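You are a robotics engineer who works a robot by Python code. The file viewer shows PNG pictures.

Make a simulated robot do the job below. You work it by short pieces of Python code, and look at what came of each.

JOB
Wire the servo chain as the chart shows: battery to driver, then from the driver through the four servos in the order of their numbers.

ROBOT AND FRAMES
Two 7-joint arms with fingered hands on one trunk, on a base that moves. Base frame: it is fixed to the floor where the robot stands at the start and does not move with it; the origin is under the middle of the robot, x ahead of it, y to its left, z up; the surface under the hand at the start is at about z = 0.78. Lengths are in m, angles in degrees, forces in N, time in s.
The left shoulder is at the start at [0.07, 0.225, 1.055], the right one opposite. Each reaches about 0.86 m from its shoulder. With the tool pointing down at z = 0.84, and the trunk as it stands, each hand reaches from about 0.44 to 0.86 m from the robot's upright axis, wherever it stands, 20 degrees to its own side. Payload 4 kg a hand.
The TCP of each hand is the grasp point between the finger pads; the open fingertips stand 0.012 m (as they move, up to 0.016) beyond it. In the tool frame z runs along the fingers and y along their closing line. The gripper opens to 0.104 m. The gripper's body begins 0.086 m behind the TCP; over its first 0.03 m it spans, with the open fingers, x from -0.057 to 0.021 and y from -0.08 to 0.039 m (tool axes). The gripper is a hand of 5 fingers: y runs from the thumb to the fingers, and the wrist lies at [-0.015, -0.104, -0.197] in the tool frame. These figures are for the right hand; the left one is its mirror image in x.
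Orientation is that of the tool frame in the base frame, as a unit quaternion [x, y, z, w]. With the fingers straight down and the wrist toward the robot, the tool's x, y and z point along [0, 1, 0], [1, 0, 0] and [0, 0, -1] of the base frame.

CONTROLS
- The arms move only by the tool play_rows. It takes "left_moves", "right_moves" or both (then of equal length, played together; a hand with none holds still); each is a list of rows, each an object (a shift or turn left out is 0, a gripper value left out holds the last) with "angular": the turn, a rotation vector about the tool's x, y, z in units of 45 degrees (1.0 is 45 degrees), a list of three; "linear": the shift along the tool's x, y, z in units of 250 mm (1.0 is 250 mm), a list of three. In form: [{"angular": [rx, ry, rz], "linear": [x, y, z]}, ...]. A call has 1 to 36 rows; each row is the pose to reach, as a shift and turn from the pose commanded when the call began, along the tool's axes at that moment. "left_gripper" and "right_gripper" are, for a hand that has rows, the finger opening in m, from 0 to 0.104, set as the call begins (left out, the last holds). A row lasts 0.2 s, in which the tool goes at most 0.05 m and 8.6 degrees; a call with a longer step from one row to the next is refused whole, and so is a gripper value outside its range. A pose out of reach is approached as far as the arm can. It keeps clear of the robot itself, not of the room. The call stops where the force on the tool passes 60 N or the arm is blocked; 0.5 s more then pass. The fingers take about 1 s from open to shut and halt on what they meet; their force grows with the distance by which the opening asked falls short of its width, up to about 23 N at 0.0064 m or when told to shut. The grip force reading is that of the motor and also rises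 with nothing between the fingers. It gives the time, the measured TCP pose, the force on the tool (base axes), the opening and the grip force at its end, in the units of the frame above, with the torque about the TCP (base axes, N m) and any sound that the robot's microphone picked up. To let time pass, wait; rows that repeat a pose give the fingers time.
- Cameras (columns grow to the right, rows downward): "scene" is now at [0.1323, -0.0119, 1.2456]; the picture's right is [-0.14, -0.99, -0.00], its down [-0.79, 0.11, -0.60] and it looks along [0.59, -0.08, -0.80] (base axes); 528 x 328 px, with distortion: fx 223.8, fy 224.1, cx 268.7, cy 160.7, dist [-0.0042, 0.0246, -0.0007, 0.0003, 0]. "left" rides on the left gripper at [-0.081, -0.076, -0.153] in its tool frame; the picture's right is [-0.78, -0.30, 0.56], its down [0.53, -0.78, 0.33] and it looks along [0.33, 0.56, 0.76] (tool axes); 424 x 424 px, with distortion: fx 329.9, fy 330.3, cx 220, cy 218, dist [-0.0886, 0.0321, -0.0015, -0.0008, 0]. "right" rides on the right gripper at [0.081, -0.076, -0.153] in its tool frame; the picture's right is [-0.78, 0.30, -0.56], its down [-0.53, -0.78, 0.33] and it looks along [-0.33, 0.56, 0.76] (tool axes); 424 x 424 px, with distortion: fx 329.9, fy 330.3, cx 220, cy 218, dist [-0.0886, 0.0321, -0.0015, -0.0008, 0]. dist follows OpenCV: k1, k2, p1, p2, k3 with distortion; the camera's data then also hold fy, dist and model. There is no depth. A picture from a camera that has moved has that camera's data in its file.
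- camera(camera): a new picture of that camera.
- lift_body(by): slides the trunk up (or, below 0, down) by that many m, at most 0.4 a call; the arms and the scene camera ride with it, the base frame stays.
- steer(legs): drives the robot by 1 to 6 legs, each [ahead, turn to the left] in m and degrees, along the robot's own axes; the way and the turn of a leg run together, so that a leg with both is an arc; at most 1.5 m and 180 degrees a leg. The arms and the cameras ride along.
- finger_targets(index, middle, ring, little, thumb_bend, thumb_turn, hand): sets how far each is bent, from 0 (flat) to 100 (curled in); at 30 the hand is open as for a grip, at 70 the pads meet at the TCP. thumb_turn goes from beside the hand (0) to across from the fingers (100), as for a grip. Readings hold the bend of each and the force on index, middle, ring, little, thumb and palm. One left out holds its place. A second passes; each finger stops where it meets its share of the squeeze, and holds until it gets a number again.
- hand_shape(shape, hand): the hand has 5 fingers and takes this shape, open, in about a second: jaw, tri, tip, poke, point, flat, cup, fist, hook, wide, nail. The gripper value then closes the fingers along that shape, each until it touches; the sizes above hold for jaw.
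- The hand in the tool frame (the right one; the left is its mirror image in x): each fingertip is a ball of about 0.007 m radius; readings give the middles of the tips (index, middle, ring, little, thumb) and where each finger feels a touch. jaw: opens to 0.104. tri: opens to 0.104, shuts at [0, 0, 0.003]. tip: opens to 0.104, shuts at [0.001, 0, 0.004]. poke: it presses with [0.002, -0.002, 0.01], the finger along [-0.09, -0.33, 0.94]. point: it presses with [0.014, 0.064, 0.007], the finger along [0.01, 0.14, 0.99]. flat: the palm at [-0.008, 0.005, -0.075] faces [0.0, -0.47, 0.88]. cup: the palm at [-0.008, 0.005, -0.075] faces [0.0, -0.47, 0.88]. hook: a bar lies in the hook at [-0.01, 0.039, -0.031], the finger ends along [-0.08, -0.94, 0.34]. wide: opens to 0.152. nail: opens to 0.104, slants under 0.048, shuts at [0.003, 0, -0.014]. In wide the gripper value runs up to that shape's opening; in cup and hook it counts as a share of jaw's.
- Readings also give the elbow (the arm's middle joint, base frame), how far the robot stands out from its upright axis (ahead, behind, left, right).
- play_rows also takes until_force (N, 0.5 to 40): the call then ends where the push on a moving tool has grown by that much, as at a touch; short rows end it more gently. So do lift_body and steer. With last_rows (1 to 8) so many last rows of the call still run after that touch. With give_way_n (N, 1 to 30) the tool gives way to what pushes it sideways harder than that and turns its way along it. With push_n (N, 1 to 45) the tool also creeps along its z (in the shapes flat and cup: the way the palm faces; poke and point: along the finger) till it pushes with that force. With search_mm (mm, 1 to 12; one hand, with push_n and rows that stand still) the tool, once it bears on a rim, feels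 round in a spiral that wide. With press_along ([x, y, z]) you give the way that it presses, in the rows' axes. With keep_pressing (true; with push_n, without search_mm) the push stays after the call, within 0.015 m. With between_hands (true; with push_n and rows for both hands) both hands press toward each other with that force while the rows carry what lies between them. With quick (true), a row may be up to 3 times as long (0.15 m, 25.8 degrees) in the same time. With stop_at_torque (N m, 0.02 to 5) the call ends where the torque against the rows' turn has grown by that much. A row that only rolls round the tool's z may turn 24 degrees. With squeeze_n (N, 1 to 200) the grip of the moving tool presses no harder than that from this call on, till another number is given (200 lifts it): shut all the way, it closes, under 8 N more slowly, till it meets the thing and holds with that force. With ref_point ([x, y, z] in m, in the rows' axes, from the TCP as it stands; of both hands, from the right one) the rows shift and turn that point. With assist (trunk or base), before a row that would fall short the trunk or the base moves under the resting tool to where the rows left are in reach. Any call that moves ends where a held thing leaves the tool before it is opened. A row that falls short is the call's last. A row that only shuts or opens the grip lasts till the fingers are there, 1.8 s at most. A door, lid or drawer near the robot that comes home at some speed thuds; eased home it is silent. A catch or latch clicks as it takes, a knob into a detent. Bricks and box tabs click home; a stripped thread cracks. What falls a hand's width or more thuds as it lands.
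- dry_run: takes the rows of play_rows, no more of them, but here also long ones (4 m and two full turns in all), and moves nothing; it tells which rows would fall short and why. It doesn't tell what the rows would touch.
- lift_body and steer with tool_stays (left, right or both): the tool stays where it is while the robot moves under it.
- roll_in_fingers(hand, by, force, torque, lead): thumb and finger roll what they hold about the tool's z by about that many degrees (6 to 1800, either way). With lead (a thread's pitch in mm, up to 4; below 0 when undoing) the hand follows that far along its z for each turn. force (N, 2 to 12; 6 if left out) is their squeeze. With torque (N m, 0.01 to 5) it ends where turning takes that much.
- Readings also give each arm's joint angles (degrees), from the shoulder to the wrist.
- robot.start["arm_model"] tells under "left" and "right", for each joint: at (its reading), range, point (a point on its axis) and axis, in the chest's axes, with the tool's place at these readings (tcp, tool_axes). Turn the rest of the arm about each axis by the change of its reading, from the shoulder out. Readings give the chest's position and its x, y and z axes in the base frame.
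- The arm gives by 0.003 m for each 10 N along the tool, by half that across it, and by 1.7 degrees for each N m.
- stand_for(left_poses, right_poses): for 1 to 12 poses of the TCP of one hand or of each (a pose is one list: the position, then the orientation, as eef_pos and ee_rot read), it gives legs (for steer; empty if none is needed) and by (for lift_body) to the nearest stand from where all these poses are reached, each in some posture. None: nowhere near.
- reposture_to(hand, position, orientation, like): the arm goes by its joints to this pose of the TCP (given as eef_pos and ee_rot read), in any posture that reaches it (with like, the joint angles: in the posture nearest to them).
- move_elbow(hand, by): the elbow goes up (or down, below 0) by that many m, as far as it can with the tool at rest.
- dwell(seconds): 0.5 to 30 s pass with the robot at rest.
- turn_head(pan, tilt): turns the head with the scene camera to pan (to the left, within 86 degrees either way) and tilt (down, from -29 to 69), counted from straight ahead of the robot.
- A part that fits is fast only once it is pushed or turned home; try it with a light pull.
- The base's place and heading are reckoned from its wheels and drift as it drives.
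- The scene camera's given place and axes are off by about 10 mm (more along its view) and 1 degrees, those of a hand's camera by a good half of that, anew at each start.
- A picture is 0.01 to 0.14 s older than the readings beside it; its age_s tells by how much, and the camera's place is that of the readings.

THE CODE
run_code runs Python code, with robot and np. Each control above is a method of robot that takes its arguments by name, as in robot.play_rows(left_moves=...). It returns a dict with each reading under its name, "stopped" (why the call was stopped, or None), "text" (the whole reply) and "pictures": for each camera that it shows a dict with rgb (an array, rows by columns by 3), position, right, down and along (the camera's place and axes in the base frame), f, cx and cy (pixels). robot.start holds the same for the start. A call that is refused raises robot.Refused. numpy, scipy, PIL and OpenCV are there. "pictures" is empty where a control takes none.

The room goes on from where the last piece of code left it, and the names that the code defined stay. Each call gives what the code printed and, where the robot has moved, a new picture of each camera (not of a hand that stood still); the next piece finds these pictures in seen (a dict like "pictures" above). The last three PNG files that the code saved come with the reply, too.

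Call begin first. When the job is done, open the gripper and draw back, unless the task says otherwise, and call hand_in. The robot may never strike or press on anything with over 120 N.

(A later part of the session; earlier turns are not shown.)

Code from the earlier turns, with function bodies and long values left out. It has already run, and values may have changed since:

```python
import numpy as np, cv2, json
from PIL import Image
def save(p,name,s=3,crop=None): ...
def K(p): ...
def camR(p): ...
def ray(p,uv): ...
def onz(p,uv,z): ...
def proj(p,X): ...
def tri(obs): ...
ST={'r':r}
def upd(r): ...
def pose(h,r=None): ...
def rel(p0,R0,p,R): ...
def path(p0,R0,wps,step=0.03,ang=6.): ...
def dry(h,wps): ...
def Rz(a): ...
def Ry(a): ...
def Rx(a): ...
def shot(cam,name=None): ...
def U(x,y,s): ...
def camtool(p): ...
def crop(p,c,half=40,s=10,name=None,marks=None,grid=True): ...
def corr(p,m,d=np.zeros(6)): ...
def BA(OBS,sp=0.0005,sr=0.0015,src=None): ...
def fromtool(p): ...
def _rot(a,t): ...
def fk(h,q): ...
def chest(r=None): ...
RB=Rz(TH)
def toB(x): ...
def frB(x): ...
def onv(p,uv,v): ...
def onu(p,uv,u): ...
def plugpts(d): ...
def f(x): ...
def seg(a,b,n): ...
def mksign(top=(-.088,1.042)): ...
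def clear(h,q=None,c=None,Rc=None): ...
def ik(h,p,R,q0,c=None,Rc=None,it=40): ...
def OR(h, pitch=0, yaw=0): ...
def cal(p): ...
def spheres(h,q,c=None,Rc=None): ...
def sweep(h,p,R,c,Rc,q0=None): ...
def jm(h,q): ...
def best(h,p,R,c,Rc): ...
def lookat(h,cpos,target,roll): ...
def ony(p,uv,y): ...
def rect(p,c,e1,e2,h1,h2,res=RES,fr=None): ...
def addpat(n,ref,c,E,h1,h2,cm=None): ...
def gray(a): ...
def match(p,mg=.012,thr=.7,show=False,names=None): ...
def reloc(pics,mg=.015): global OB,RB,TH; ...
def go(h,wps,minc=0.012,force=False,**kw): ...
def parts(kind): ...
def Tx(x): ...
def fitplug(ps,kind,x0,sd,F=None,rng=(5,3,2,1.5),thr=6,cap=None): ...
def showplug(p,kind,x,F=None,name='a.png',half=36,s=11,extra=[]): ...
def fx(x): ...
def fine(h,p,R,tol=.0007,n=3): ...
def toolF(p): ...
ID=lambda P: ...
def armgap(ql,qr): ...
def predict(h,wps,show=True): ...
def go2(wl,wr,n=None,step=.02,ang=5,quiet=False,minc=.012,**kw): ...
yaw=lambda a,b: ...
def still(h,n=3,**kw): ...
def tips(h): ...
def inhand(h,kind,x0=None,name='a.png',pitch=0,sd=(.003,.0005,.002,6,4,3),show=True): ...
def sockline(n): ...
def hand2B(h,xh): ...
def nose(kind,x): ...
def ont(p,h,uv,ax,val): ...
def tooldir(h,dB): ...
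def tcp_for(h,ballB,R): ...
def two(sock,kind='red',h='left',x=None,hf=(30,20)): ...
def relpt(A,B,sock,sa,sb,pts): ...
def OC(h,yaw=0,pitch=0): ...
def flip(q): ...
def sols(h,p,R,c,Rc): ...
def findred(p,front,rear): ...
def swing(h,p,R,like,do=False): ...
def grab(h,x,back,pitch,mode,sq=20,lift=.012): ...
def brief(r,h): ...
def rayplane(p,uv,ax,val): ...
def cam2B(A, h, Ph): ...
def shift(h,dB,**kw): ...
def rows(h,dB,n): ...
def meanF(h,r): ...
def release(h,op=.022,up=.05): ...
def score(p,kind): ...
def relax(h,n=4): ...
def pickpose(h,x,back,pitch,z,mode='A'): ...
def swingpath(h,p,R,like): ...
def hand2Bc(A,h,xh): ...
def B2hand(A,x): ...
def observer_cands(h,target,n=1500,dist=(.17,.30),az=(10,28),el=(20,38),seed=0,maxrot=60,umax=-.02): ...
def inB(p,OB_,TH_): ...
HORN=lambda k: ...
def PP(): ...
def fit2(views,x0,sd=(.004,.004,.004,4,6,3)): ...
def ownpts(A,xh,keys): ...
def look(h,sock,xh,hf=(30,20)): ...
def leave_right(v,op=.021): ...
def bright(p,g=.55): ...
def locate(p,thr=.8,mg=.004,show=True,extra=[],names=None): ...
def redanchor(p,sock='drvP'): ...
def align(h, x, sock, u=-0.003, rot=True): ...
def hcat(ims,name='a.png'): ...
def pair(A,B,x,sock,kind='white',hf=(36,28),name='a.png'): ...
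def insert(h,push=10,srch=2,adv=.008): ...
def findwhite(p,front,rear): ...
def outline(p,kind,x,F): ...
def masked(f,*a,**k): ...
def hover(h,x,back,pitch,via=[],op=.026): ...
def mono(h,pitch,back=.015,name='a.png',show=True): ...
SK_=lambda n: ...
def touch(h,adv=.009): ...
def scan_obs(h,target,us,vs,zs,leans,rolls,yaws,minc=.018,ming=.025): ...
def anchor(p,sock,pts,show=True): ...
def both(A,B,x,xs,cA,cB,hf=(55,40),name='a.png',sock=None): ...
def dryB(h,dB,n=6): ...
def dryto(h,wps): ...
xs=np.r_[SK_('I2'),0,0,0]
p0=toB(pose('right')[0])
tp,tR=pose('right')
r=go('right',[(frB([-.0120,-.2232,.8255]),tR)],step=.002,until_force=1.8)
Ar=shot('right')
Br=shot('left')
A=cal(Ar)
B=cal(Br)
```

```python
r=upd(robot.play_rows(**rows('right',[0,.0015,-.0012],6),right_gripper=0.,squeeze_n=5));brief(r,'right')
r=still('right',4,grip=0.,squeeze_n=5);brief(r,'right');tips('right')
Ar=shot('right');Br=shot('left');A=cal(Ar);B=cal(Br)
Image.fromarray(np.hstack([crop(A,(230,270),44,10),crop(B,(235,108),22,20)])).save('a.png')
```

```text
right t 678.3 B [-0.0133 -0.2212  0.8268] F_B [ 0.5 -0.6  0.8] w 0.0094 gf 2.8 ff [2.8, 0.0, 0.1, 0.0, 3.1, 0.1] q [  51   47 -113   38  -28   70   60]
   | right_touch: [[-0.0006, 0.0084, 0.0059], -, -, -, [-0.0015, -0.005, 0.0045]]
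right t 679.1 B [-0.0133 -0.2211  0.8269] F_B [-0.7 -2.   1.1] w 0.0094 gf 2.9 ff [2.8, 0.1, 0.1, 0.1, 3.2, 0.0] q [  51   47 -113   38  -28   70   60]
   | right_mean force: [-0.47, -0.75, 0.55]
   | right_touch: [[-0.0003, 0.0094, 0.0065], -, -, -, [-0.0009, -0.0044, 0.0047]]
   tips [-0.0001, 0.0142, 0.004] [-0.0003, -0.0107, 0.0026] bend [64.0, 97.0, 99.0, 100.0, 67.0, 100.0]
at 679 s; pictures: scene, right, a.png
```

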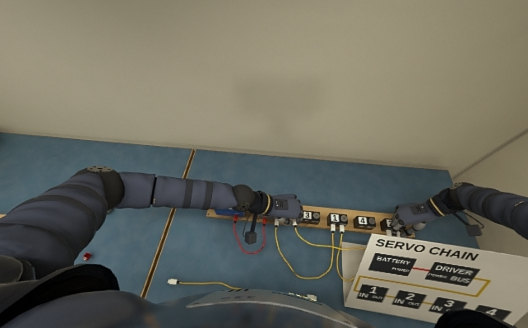

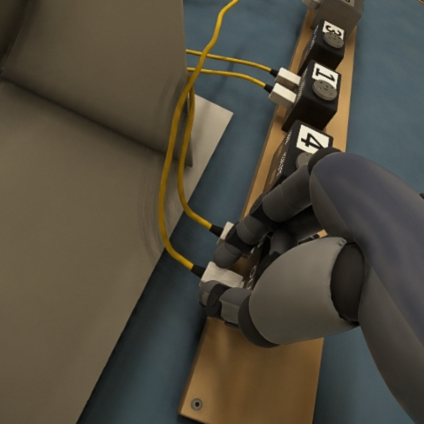

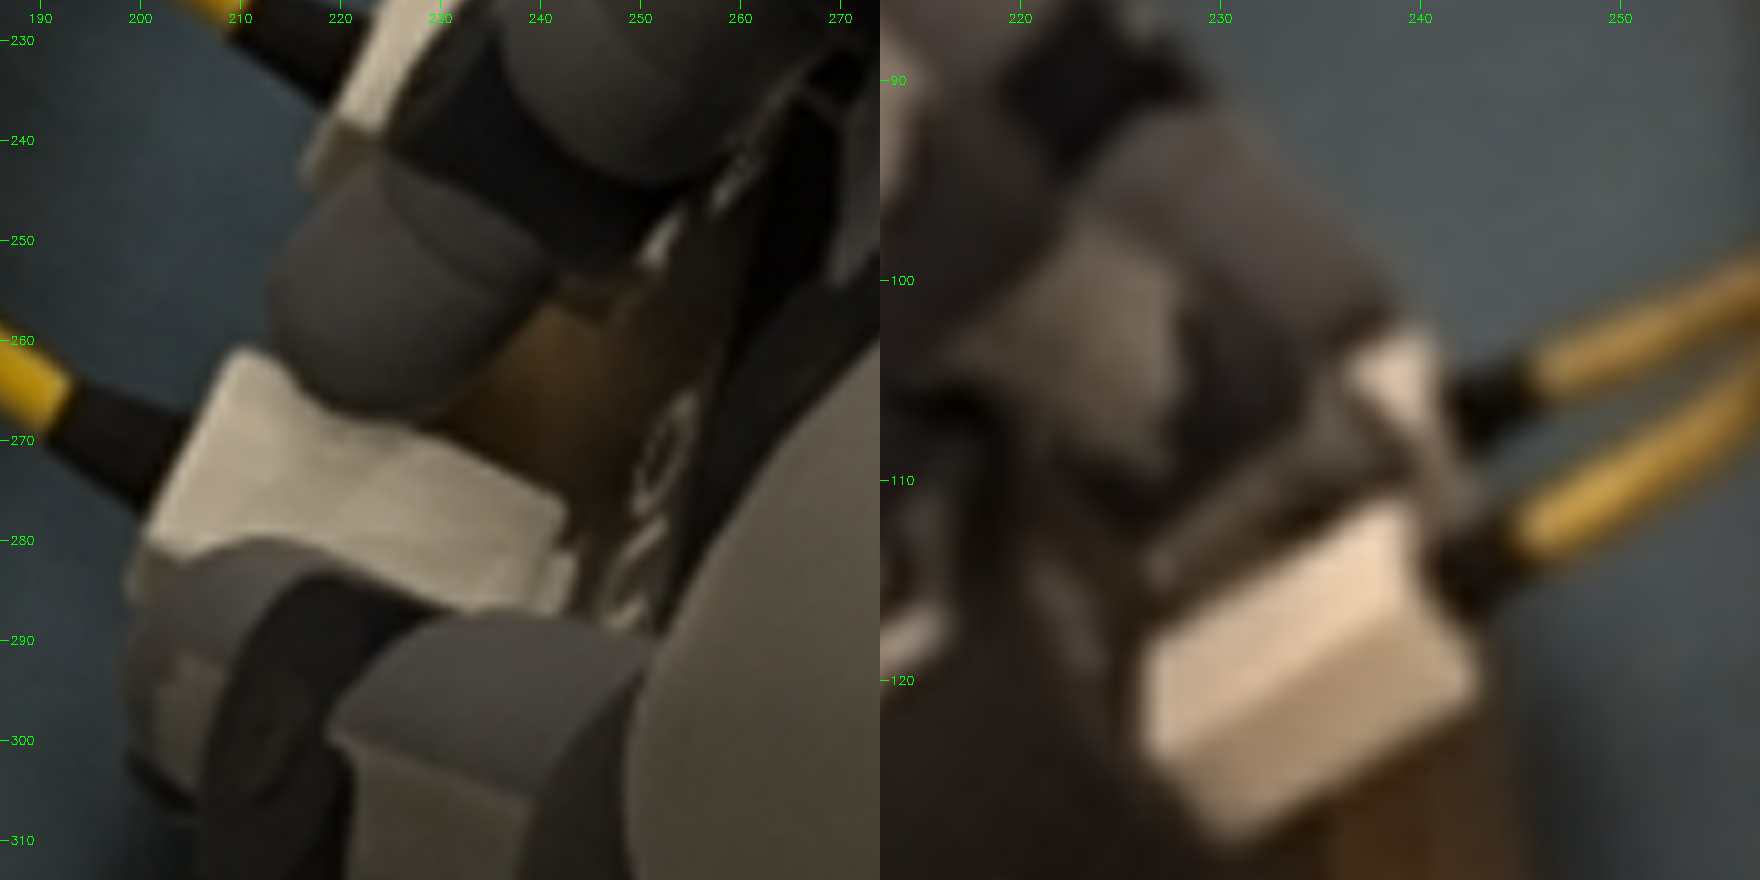

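```python
r=still('right',4,grip=.015);brief(r,'right')
p0=toB(pose('right')[0])
r=upd(robot.play_rows(**rows('right',[-.0015,0,-.0045],5),until_force=3));brief(r,'right');print(((toB(pose('right')[0])-p0)*1000).round(1))
r=still('right',6,grip=0.,squeeze_n=5);brief(r,'right');tips('right')
Ar=shot('right');Br=shot('left');A=cal(Ar);B=cal(Br)
Image.fromarray(np.hstack([crop(A,(230,270),44,10),crop(B,(235,108),22,20)])).save('a.png')
```

```text
right t 680.5 B [-0.0132 -0.2208  0.8268] F_B [0.3 0.7 0.6] w 0.0126 gf 0.1 ff [0.4, 0.1, 0.0, 0.0, 0.1, 0.0] q [  51   46 -113   38  -28   70   60]
   | right_mean force: [-0.07, -0.53, 0.44]
   | right_touch: [[-0.0007, 0.024, 0.003], -, -, -, -]
right t 681.8 B [-0.0136 -0.2217  0.8258] F_B [ 0.2 -0.8  0.8] w 0.0137 gf 0.0 ff [0.9, 0.0, 1.0, 0.1, 0.1, 0.0] q [  51   46 -113   38  -28   70   59]
   | right_touch: [[-0.0003, 0.0203, 0.0028], -, [-0.0286, 0.0035, -0.0362], -, -]
   | stopped in row 4 (right hand): the force on the tool changed by as much as was asked; the commanded pose now lies on the row's line, as far along as the tool got
[-0.4 -0.9 -1. ]
right t 683.1 B [-0.0135 -0.2218  0.8261] F_B [ 0.4 -0.1  0.6] w 0.0071 gf 5.6 ff [5.5, 0.0, 0.1, 0.0, 5.7, 0.1] q [  51   46 -113   38  -28   70   59]
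   | right_mean force: [0.08, -0.07, 3.02]
   | right_touch: [[0.0012, 0.0082, 0.0044], -, -, -, [-0.0009, -0.0056, 0.0037]]
   tips [0.0, 0.0128, 0.0039] [0.0009, -0.0115, 0.0028] bend [64.0, 98.0, 100.0, 100.0, 68.0, 100.0]
at 683 s; pictures: scene, a.png
```

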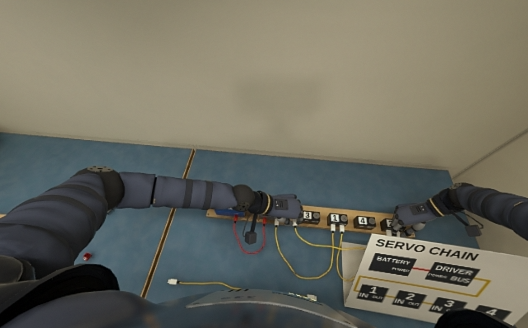

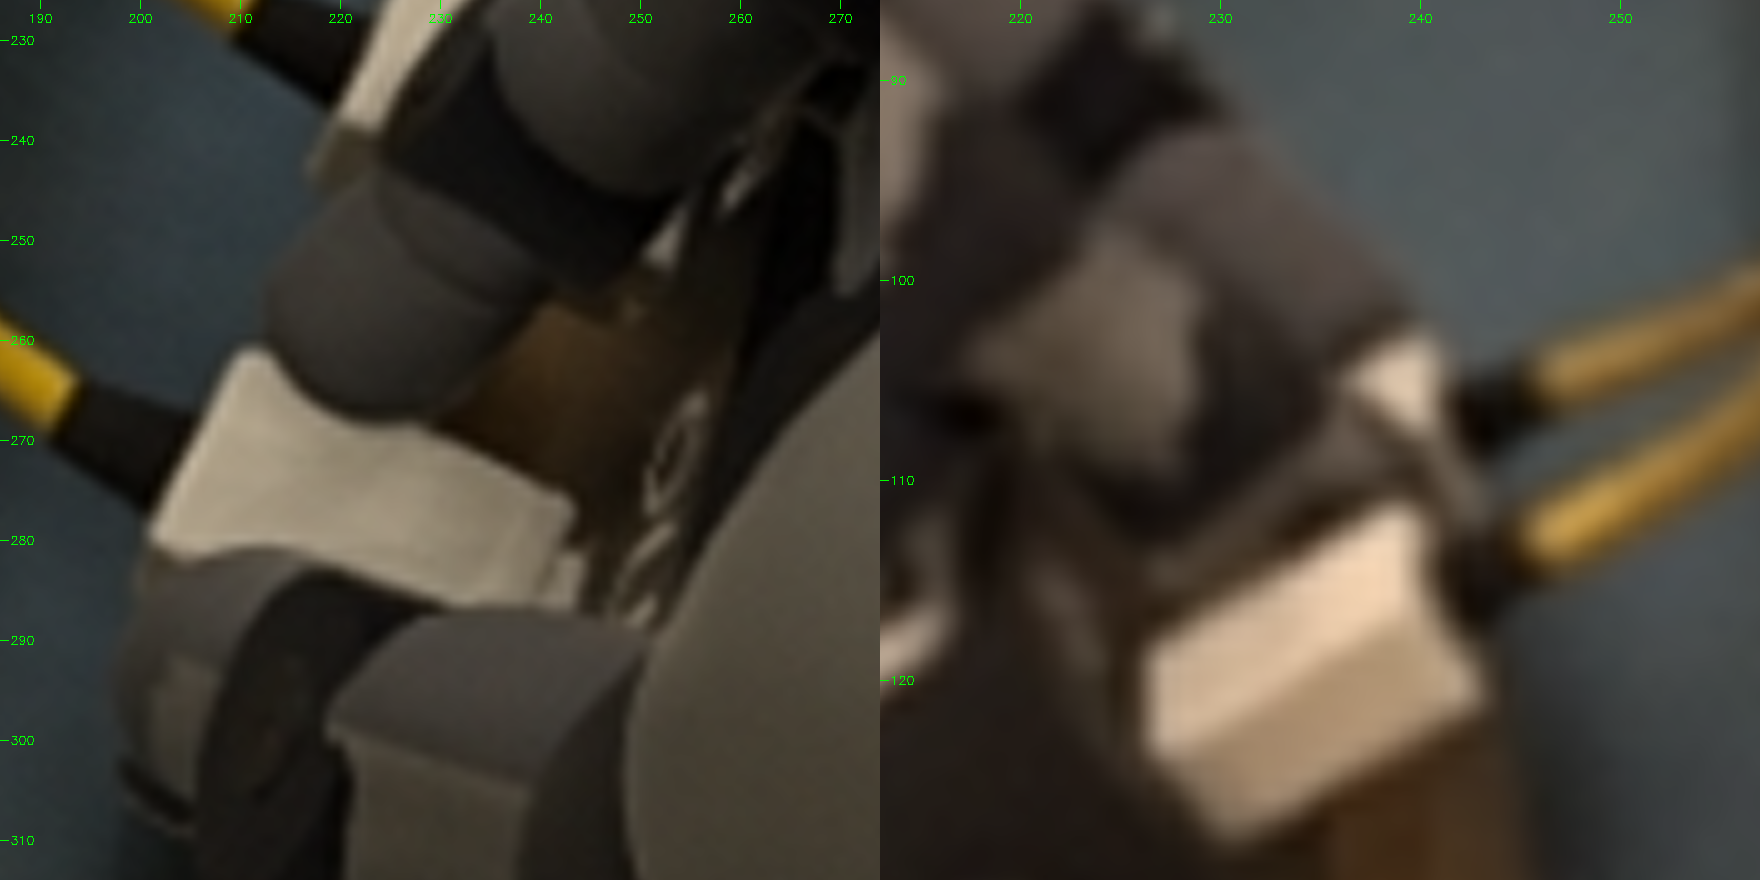

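```python
p0=toB(pose('right')[0])
r=still('right',4,grip=0.,squeeze_n=20);brief(r,'right');tips('right')
r=upd(robot.play_rows(**rows('right',[.001,-.0005,.0015],3)));brief(r,'right')
r=still('right',10,push_n=11,press_along=tooldir('right',[1,0,0]));brief(r,'right');print('   moved',((toB(pose('right')[0])-p0)*1000).round(1))
print([l for l in r['text'].split('\n') if 'heard' in l or 'right_torque' in l])
Ar=shot('right');Br=shot('left');A=cal(Ar);B=cal(Br)
Image.fromarray(np.hstack([crop(A,(230,270),44,10),crop(B,(235,108),22,20)])).save('a.png')
```

```text
right t 684.4 B [-0.0127 -0.2211  0.826 ] F_B [-0.2 -0.8  5.7] w 0.0067 gf 17.5 ff [17.3, 0.0, 0.0, 0.0, 19.7, 0.0] q [  51   46 -113   38  -28   70   60]
   | right_mean force: [0.1, -0.05, 4.06]
   | right_touch: [[0.0031, 0.0068, 0.0077], -, -, -, [-0.0012, -0.005, 0.0092]]
   tips [0.0029, 0.0074, 0.0031] [0.0031, -0.0046, 0.0023] bend [71.0, 100.0, 100.0, 100.0, 71.0, 100.0]
right t 685.5 B [-0.0142 -0.2205  0.8272] F_B [-2.3  2.2  3.6] w 0.0057 gf 20.0 ff [20.3, 0.0, 0.1, 0.1, 20.3, 0.0] q [  51   46 -113   38  -28   71   60]
   | right_touch: [[-0.0023, 0.0068, 0.0076], -, -, -, [-0.0029, -0.0051, 0.008]]
right t 687.7 B [-0.0132 -0.2199  0.8288] F_B [-10.7   2.2   5.7] w 0.0059 gf 20.1 ff [27.0, 0.0, 0.0, 0.1, 16.1, 0.1] q [  51   46 -113   36  -28   72   60]
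   | right_mean force: [-9.71, 1.09, 5.01]
   | right_touch: [[-0.0024, 0.0061, 0.0077], -, -, -, [-0.0027, -0.0059, 0.009]]
   moved [0.4 1.9 2.7]
['right_torque: [0.06, 0.12, 0.01]']
at 688 s; pictures: scene, a.png
```

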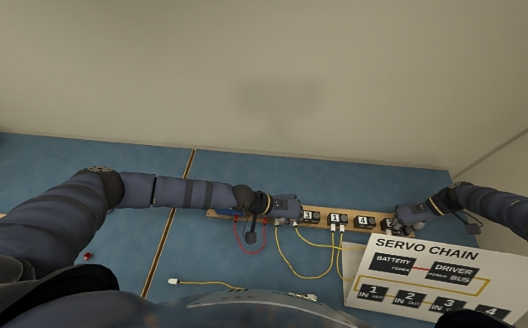

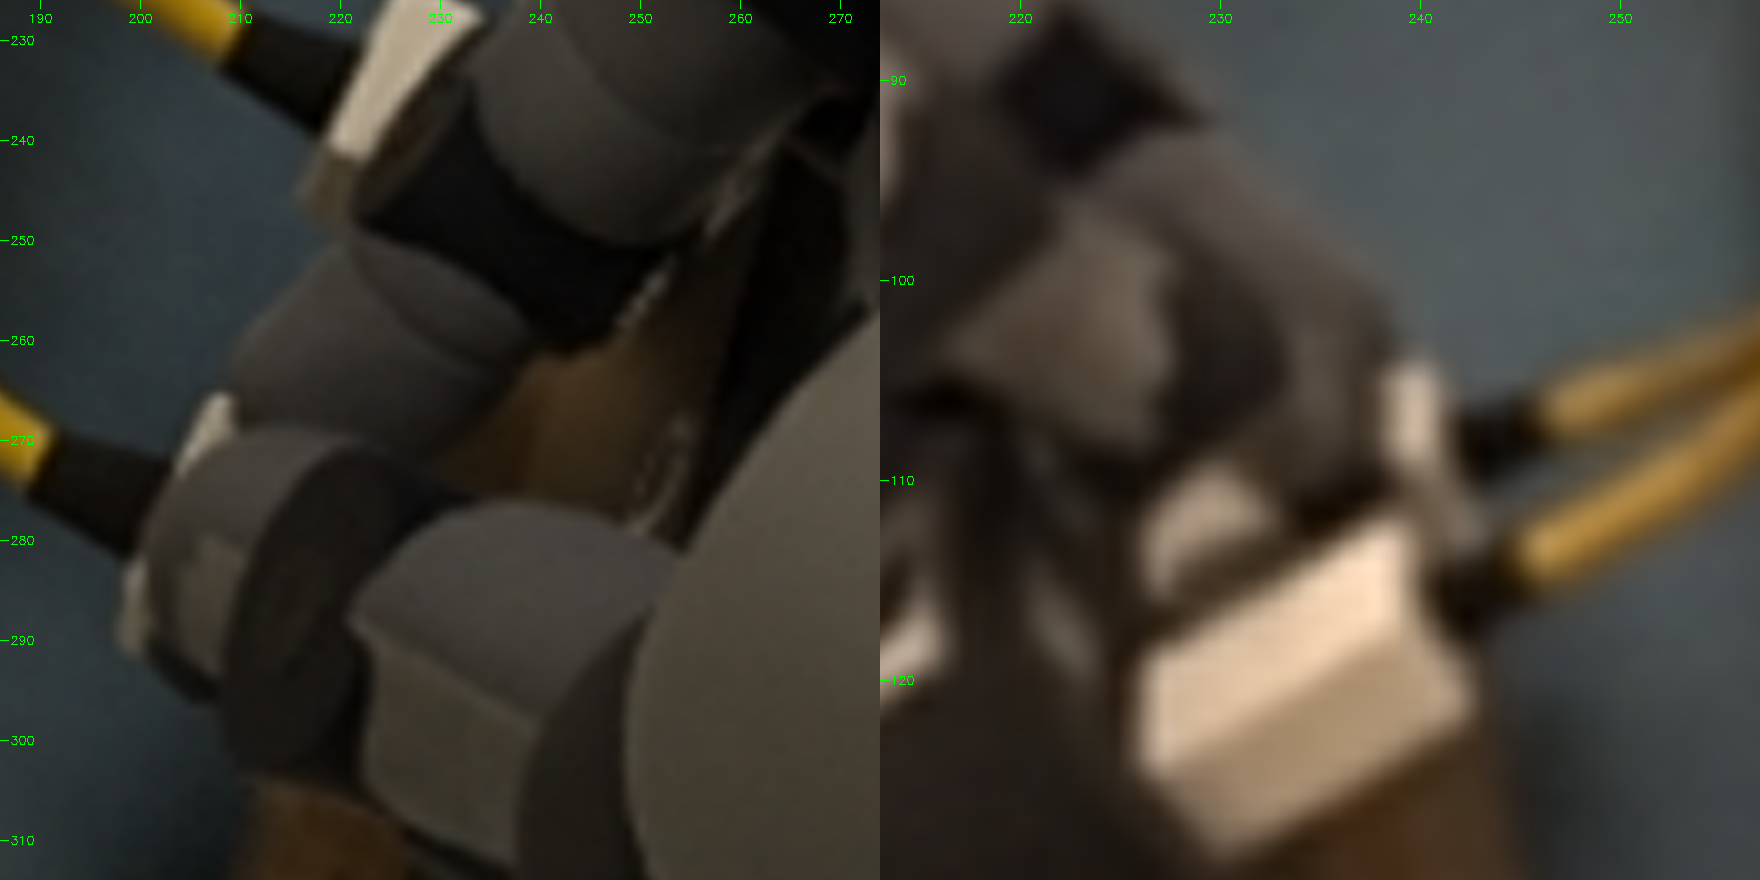

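```python
r=upd(robot.play_rows(**rows('right',[-.003,-.001,.002],3)));brief(r,'right')
r=upd(robot.play_rows(**rows('right',[-.001,-.001,.008],5),right_gripper=.016));brief(r,'right')
r=still('right',3);brief(r,'right')
Ar=shot('right');Br=shot('left');A=cal(Ar);B=cal(Br)
Image.fromarray(np.hstack([crop(A,(230,270),44,10),crop(B,(235,108),22,20)])).save('a.png')
for u in (-.014,-.02,-.028):
    for le in (8,11,14,17):
        q,e=ik('right',frB([u,-.221,.822]),OR('right',le,0),ST['r']['right_joint angles']);c=clear('right',q);print(u,le,{k:v for k,v in c.items() if v<.06})
```

```text
right t 688.8 B [-0.0125 -0.2218  0.8286] F_B [-5.  3.  1.] w 0.0059 gf 20.0 ff [23.6, 0.0, 0.0, 0.0, 14.5, 0.0] q [  51   46 -113   38  -29   71   60]
   | right_touch: [[-0.0023, 0.0071, 0.0077], -, -, -, [-0.003, -0.0048, 0.0078]]
right t 690.3 B [-0.011  -0.2236  0.8373] F_B [ 0.  -0.5 -0.5] w 0.0146 gf 0.1 ff [0.0, 0.0, 0.0, 0.1, 0.0, 0.1] q [  53   48 -113   41  -29   70   61]
right t 690.9 B [-0.011  -0.2237  0.8373] F_B [-0.2  0.1  0.4] w 0.0146 gf 0.0 ff [0.0, 0.2, 0.0, 0.1, 0.1, 0.0] q [  53   48 -113   41  -29   70   61]
   | right_mean force: [-0.11, -0.08, -0.11]
-0.014 8 {'fore': 0.039, 'cam': 0.007, 'stalk': 0.03}
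-0.014 11 {'fore': 0.045, 'cam': 0.014, 'stalk': 0.036}
-0.014 14 {'fore': 0.05, 'cam': 0.021, 'stalk': 0.043}
-0.014 17 {'fore': 0.054, 'cam': 0.028, 'stalk': 0.05}
-0.02 8 {'fore': 0.036, 'cam': 0.002, 'stalk': 0.024}
-0.02 11 {'fore': 0.041, 'cam': 0.008, 'stalk': 0.031}
-0.02 14 {'fore': 0.047, 'cam': 0.015, 'stalk': 0.038}
-0.02 17 {'fore': 0.051, 'cam': 0.023, 'stalk': 0.045}
-0.028 8 {'fore': 0.03, 'cam': -0.005, 'stalk': 0.018}
-0.028 11 {'fore': 0.036, 'cam': 0.001, 'stalk': 0.024}
-0.028 14 {'fore': 0.041, 'cam': 0.009, 'stalk': 0.031}
-0.028 17 {'fore': 0.046, 'cam': 0.016, 'stalk': 0.038}
at 691 s; pictures: scene, right, a.png
```

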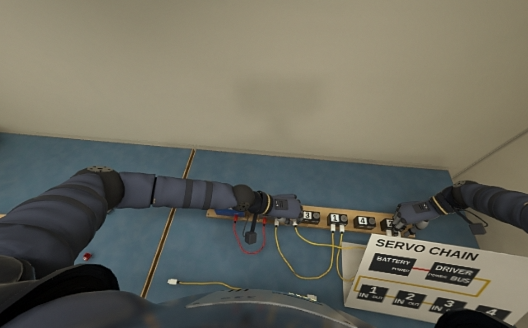

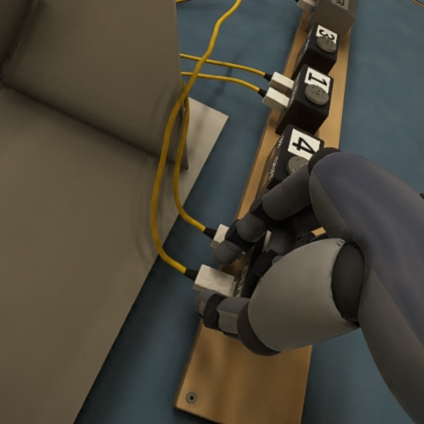

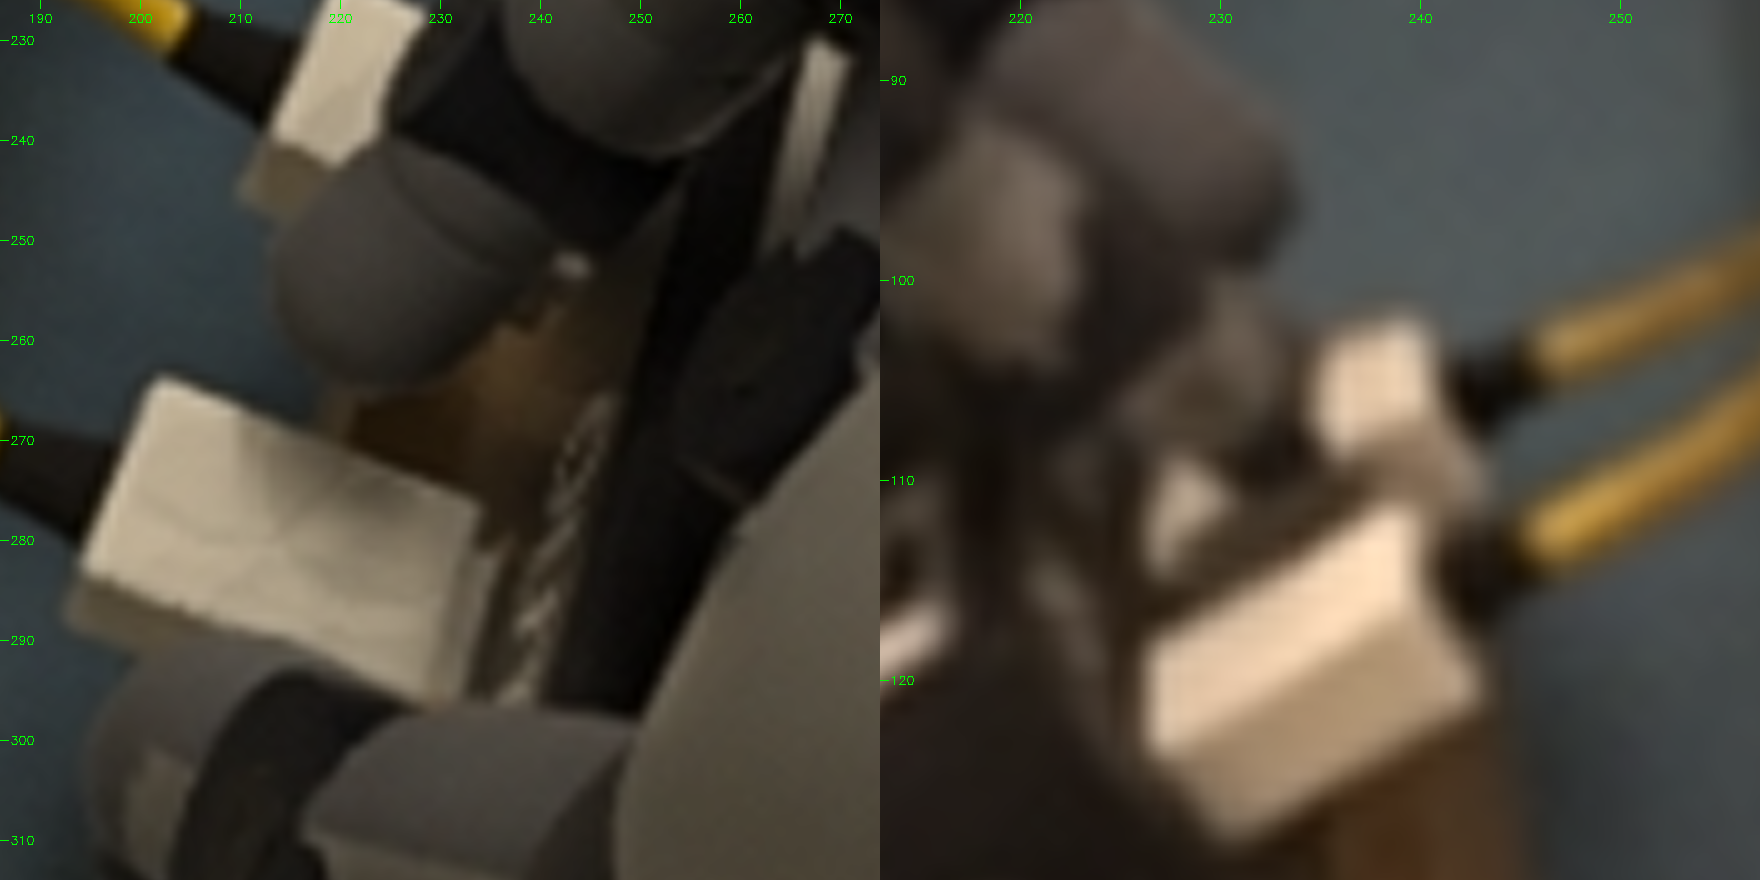

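```python
A=anchor(Ar,'I2',dict(RR=(213,239.3),bRR=(209.5,245),FR=(245.3,253.7)))
B=anchor(Br,'I2',dict(FL=(226.8,123.7),FR=(226,118.5),bFL=(231,128.3)))
oA=dict(RL=(202,263.3),RR=(194,283),FL=(234.3,276.3),bRR=(192,288))
oB=dict(RR=(239.8,101.3),bRL=(243.5,110.5),RL=(240.5,106.5))
x=fit2([(A,oA,.5),(B,oB,.7)],np.array([-.0015,-.218,.82,0,-4,0]),sd=(.002,.002,.002,8,8,5));print(fx(x),nose('white',x)*1000)
both(A,B,x,xs,(230,270),(235,108),hf=(44,22),sock='O2')
print('true TCP',toB(pose('right')[0])+toB(A['position'])-toB(cal(Ar)['position']))
```

```text
loc [-1.1  1.9 -1. ] [0.04 0.04 0.06] res [ 0.2  0.3  0.2  0.1 -0.7 -0.6]

  loc [-0.5 -0.3  0.1] [-0.01  0.02 -0.06] res [ 0.1 -0.1  0.6  0.5 -0.7 -0.4]
  res [-0.8 -0.1  0.3 -0.   1.   0.  -0.5 -0.   0.   0.7 -0.3  0.2 -0.1 -0.4]
pos [  -1.2 -219.   819.4] ypr [-0.2 -3.6 -1.8] [   5.5861 -219.0556  819.8665]
true TCP [-0.0121 -0.2218  0.8363]
at 691 s; pictures: a.png
```

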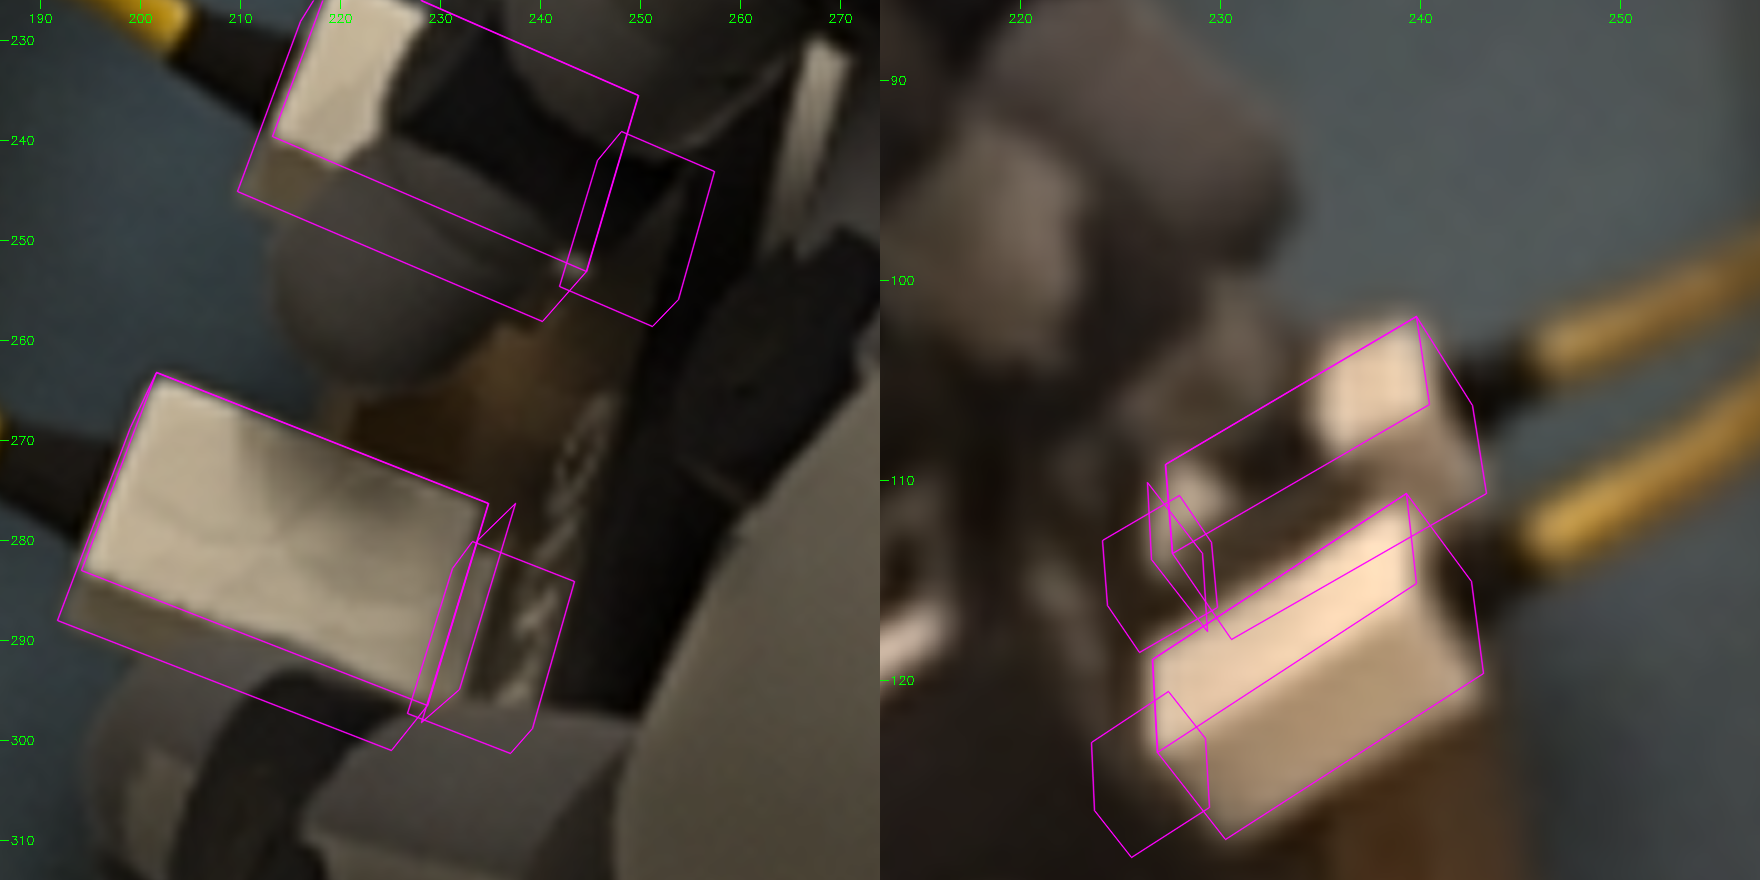

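```python
R1=OR('right',13,0)
r=go('right',[(frB([-.0145,-.2213,.8365]),R1)],step=.002,ang=1.5,until_force=2.5);print(fine('right',frB([-.0145,-.2213,.8365]),R1))
r=go('right',[(frB([-.0145,-.2213,.8218]),R1)],step=.002,until_force=3)
Ar=shot('right');Br=shot('left');A=cal(Ar);B=cal(Br)
Image.fromarray(np.hstack([crop(A,(230,270),44,10),crop(B,(235,108),22,20)])).save('a.png')
```

```text
Traceback (most recent call last):
  File "code166", line 2, in <module>
    r=go('right',[(frB([-.0145,-.2213,.8365]),R1)],step=.002,ang=1.5,until_force=2.5);print(fine('right',frB([-.0145,-.2213,.8365]),R1))
  File "code23", line 11, in go
    if bad or (em>.002 and not force): raise RuntimeError(f'clearance {bad} ik {em}')
                                       ^^^^^^^^^^^^^^^^^^^^^^^^^^^^^^^^^^^^^^^^^^^^^^
RuntimeError: clearance {'cam': 0.011} ik 7.715190139676986e-06
at 691 s; pictures: none, as the robot has not moved
```

```python
w=[(frB([-.0135,-.2213,.8345]),OR('right',16,0)),(frB([-.014,-.2213,.829]),OR('right',14,0)),(frB([-.014,-.2213,.8218]),OR('right',13,0))]
predict('right',w)
r=go('right',w,step=.002,ang=1.2,until_force=3)
Ar=shot('right');Br=shot('left');A=cal(Ar);B=cal(Br)
Image.fromarray(np.hstack([crop(A,(230,270),44,10),crop(B,(235,108),22,20)])).save('a.png')
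```

```text
right pred q [  51.   51. -111.   45.  -29.   63.   57.] err 0.0002 jm 34.3 {'fore': 0.049, 'cam': 0.017, 'stalk': 0.04}
right t 693.6 B [-0.0143 -0.2228  0.8255] F_B [0.8 0.4 1.2] w 0.0145 gf 0.0 ff [0.1, 0.1, 1.3, 0.0, 0.1, 0.0] q [  51   51 -111   45  -29   64   57]
   | right_touch: [-, -, [-0.0295, 0.0083, -0.0308], -, -]
   | stopped in row 10 (right hand): the force on the tool changed by as much as was asked; the commanded pose now lies on the row's line, as far along as the tool got
   err [-0.0552 -1.5354  3.7079] 0.41
   clear {'fore': 0.05, 'cam': 0.018, 'stalk': 0.04}
at 694 s; pictures: scene, right, a.png
```

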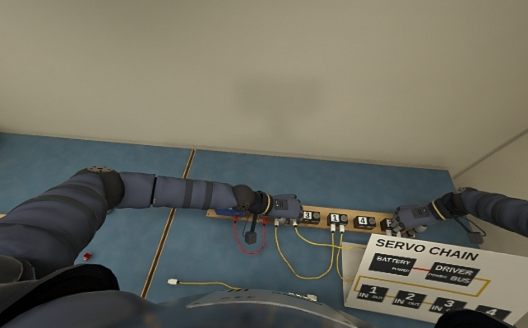

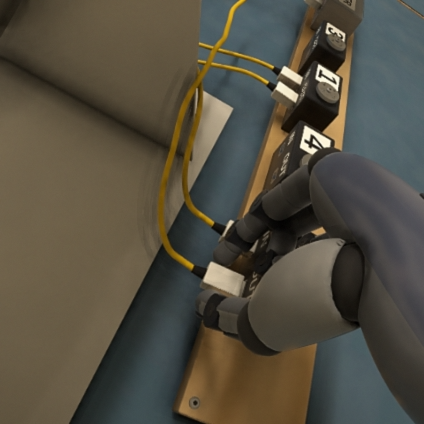

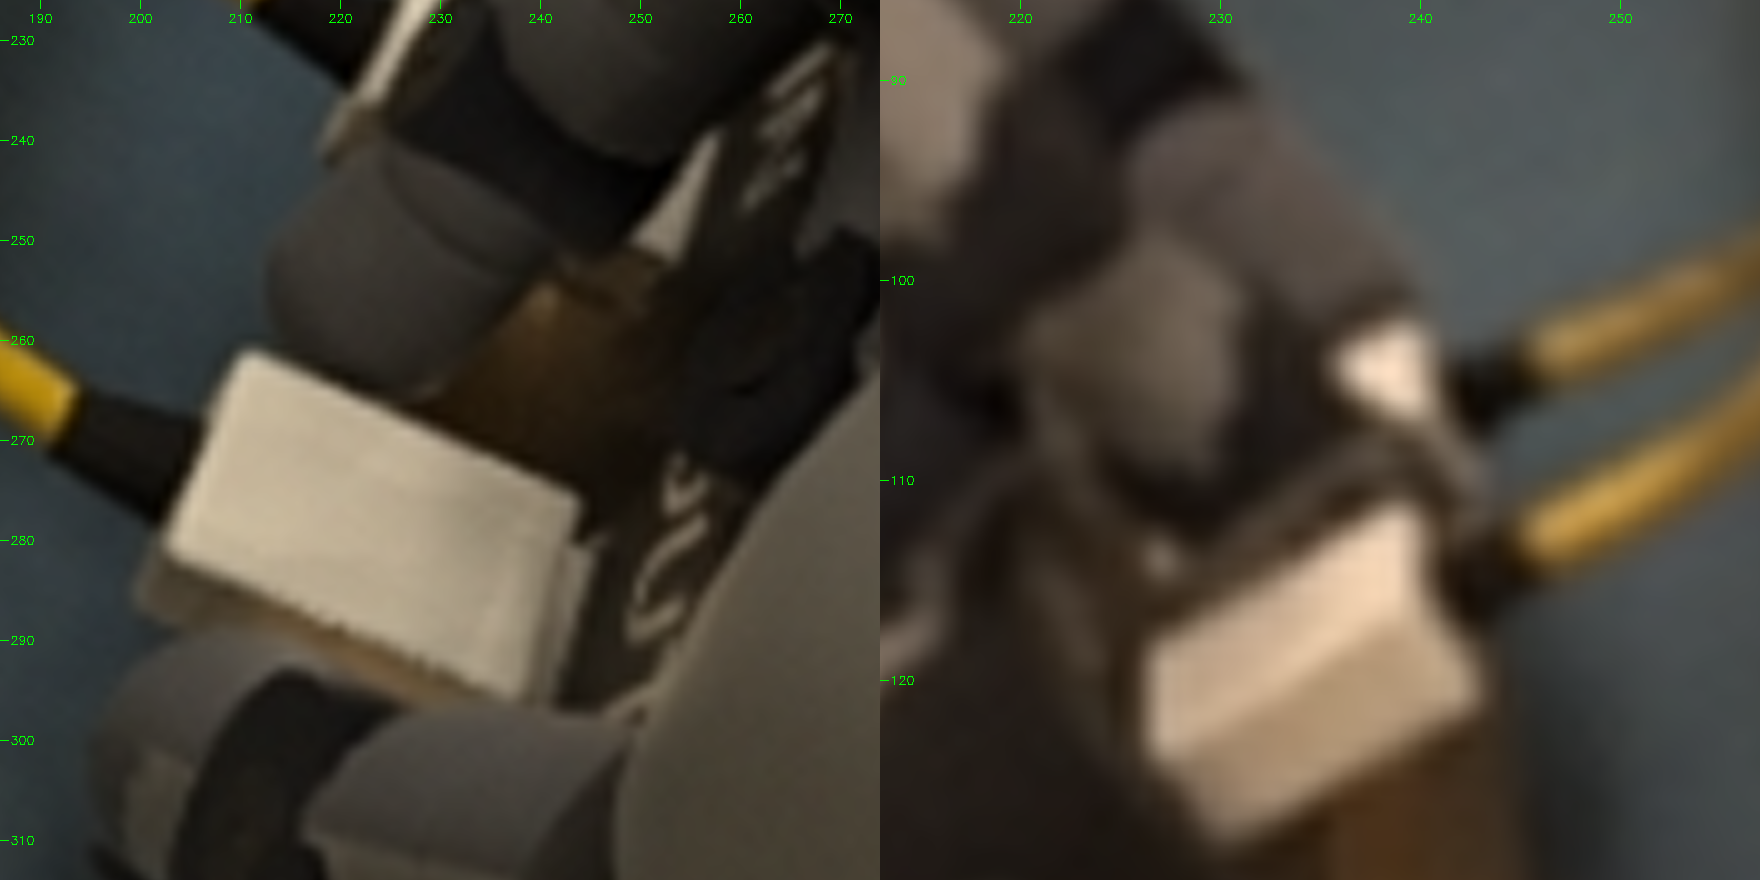

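```python
tips('right')
r=upd(robot.finger_targets(hand='right',middle=100,ring=100,little=100));brief(r,'right');tips('right');print(r['right_fingertips'])
r=go('right',[(frB([-.014,-.2213,.8218]),OR('right',13,0))],step=.0015,until_force=3)
Ar=shot('right');Br=shot('left');A=cal(Ar);B=cal(Br)
Image.fromarray(np.hstack([crop(A,(230,270),44,10),crop(B,(235,108),22,20)])).save('a.png')
```

```text
tips [0.0009, 0.0154, 0.004] [-0.0002, -0.0164, 0.0028] bend [63.0, 93.0, 95.0, 96.0, 64.0, 100.0]
right t 694.4 B [-0.014  -0.2219  0.8226] F_B [-0.1 -0.1  0.3] w 0.0168 gf 0.0 ff [0.3, 0.0, 0.0, 0.0, 0.0, 0.0] q [  51   50 -111   44  -29   65   57]
   | right_mean force: [-0.05, 0.08, 0.53]
   tips [0.0009, 0.0154, 0.004] [-0.0002, -0.0164, 0.0028] bend [63.0, 100.0, 99.0, 100.0, 64.0, 100.0]
[[0.0009, 0.0154, 0.004], [-0.01, -0.007, -0.058], [-0.0254, -0.008, -0.0613], [-0.0367, -0.0097, -0.0668], [-0.0002, -0.0164, 0.0028]]
right t 695.1 B [-0.0134 -0.2213  0.8231] F_B [-0.1 -0.7  0.2] w 0.016 gf 0.4 ff [0.9, 0.0, 0.0, 0.0, 0.0, 0.1] q [  51   51 -111   46  -29   63   57]
   | right_touch: [[-0.0006, 0.0246, 0.001], -, -, -, -]
   err [0.6448 0.0646 1.3079] 0.48
   clear {'fore': 0.049, 'cam': 0.016, 'stalk': 0.038}
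at 695 s; pictures: scene, a.png
```

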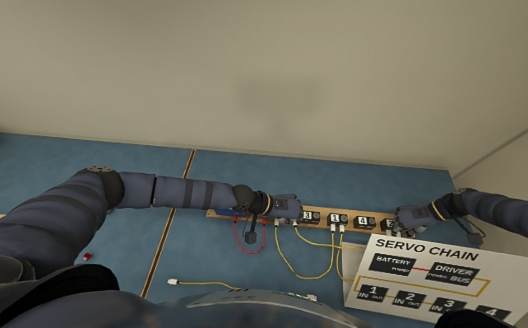

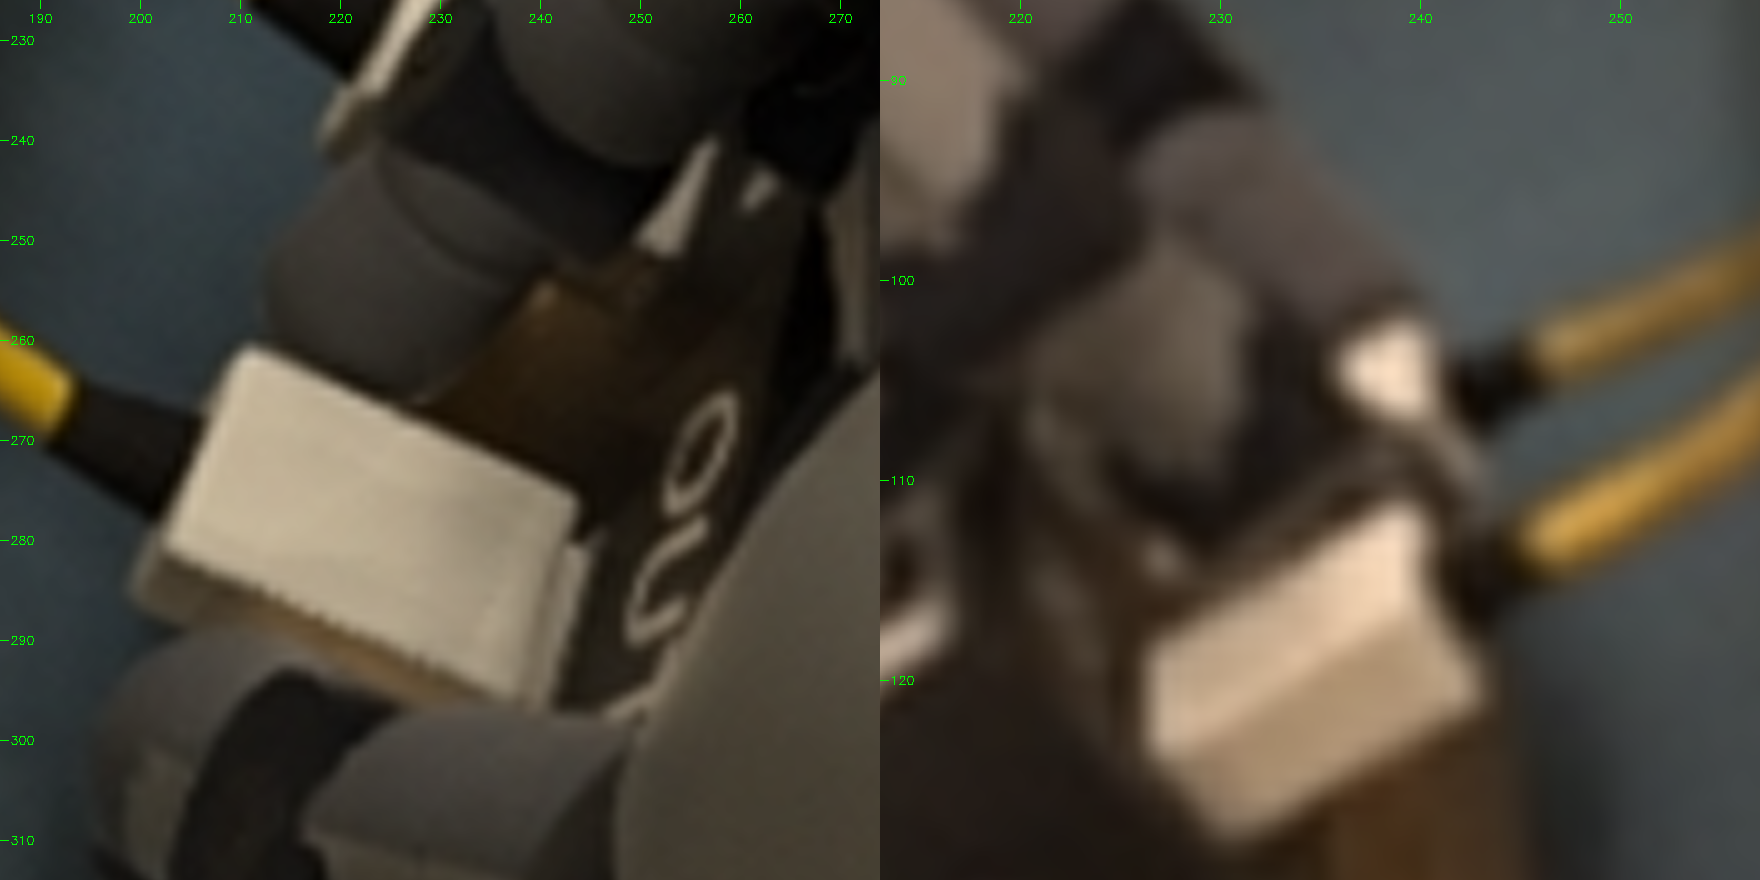

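```python
r=upd(robot.finger_targets(hand='right',index=64.5,thumb_bend=65));brief(r,'right');tips('right')
p0=toB(pose('right')[0])
r=upd(robot.play_rows(**rows('right',[-.0005,-.0003,-.0028],4),until_force=3));brief(r,'right');print(((toB(pose('right')[0])-p0)*1000).round(1))
r=still('right',6,grip=0.,squeeze_n=6);brief(r,'right');tips('right')
Ar=shot('right');Br=shot('left');A=cal(Ar);B=cal(Br)
Image.fromarray(np.hstack([crop(A,(230,270),44,10),crop(B,(235,108),22,20)])).save('a.png')
```

```text
right t 696.4 B [-0.0148 -0.221   0.8234] F_B [-0.9  0.2  0.6] w 0.014 gf 0.3 ff [0.3, 0.1, 0.0, 0.0, 0.3, 0.0] q [  51   51 -111   46  -29   63   57]
   | right_mean force: [0.22, -0.69, 0.58]
   tips [0.0071, 0.013, 0.0032] [-0.0003, -0.0148, 0.003] bend [65.0, 100.0, 99.0, 100.0, 66.0, 100.0]
right t 698.0 B [-0.0145 -0.2225  0.8233] F_B [ 0.4 -0.7  1.9] w 0.0155 gf 1.4 ff [2.2, 0.1, 1.8, 0.0, 0.0, 0.0] q [  51   51 -111   46  -29   63   56]
   | right_touch: [[0.004, 0.026, 0.0001], -, [-0.0296, 0.0039, -0.0365], -, -]
   | stopped in row 4 (right hand): the force on the tool changed by as much as was asked; the commanded pose now lies on the row's line, as far along as the tool got
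[ 0.3 -1.5 -0.1]
right t 700.2 B [-0.0149 -0.2221  0.8231] F_B [-1.8 -0.7  0.1] w 0.0104 gf 4.2 ff [3.4, 0.0, 0.6, 0.1, 4.2, 0.1] q [  51   51 -111   46  -29   63   56]
   | right_mean force: [-1.01, -0.23, 1.79]
   | right_touch: [[0.0009, 0.0076, 0.0041], -, [-0.0296, 0.0021, -0.0394], -, [-0.0006, -0.0058, 0.0028]]
   tips [0.0007, 0.0129, 0.0045] [-0.0011, -0.0122, 0.0034] bend [65.0, 98.0, 99.0, 100.0, 68.0, 100.0]
at 700 s; pictures: scene, right, a.png
```

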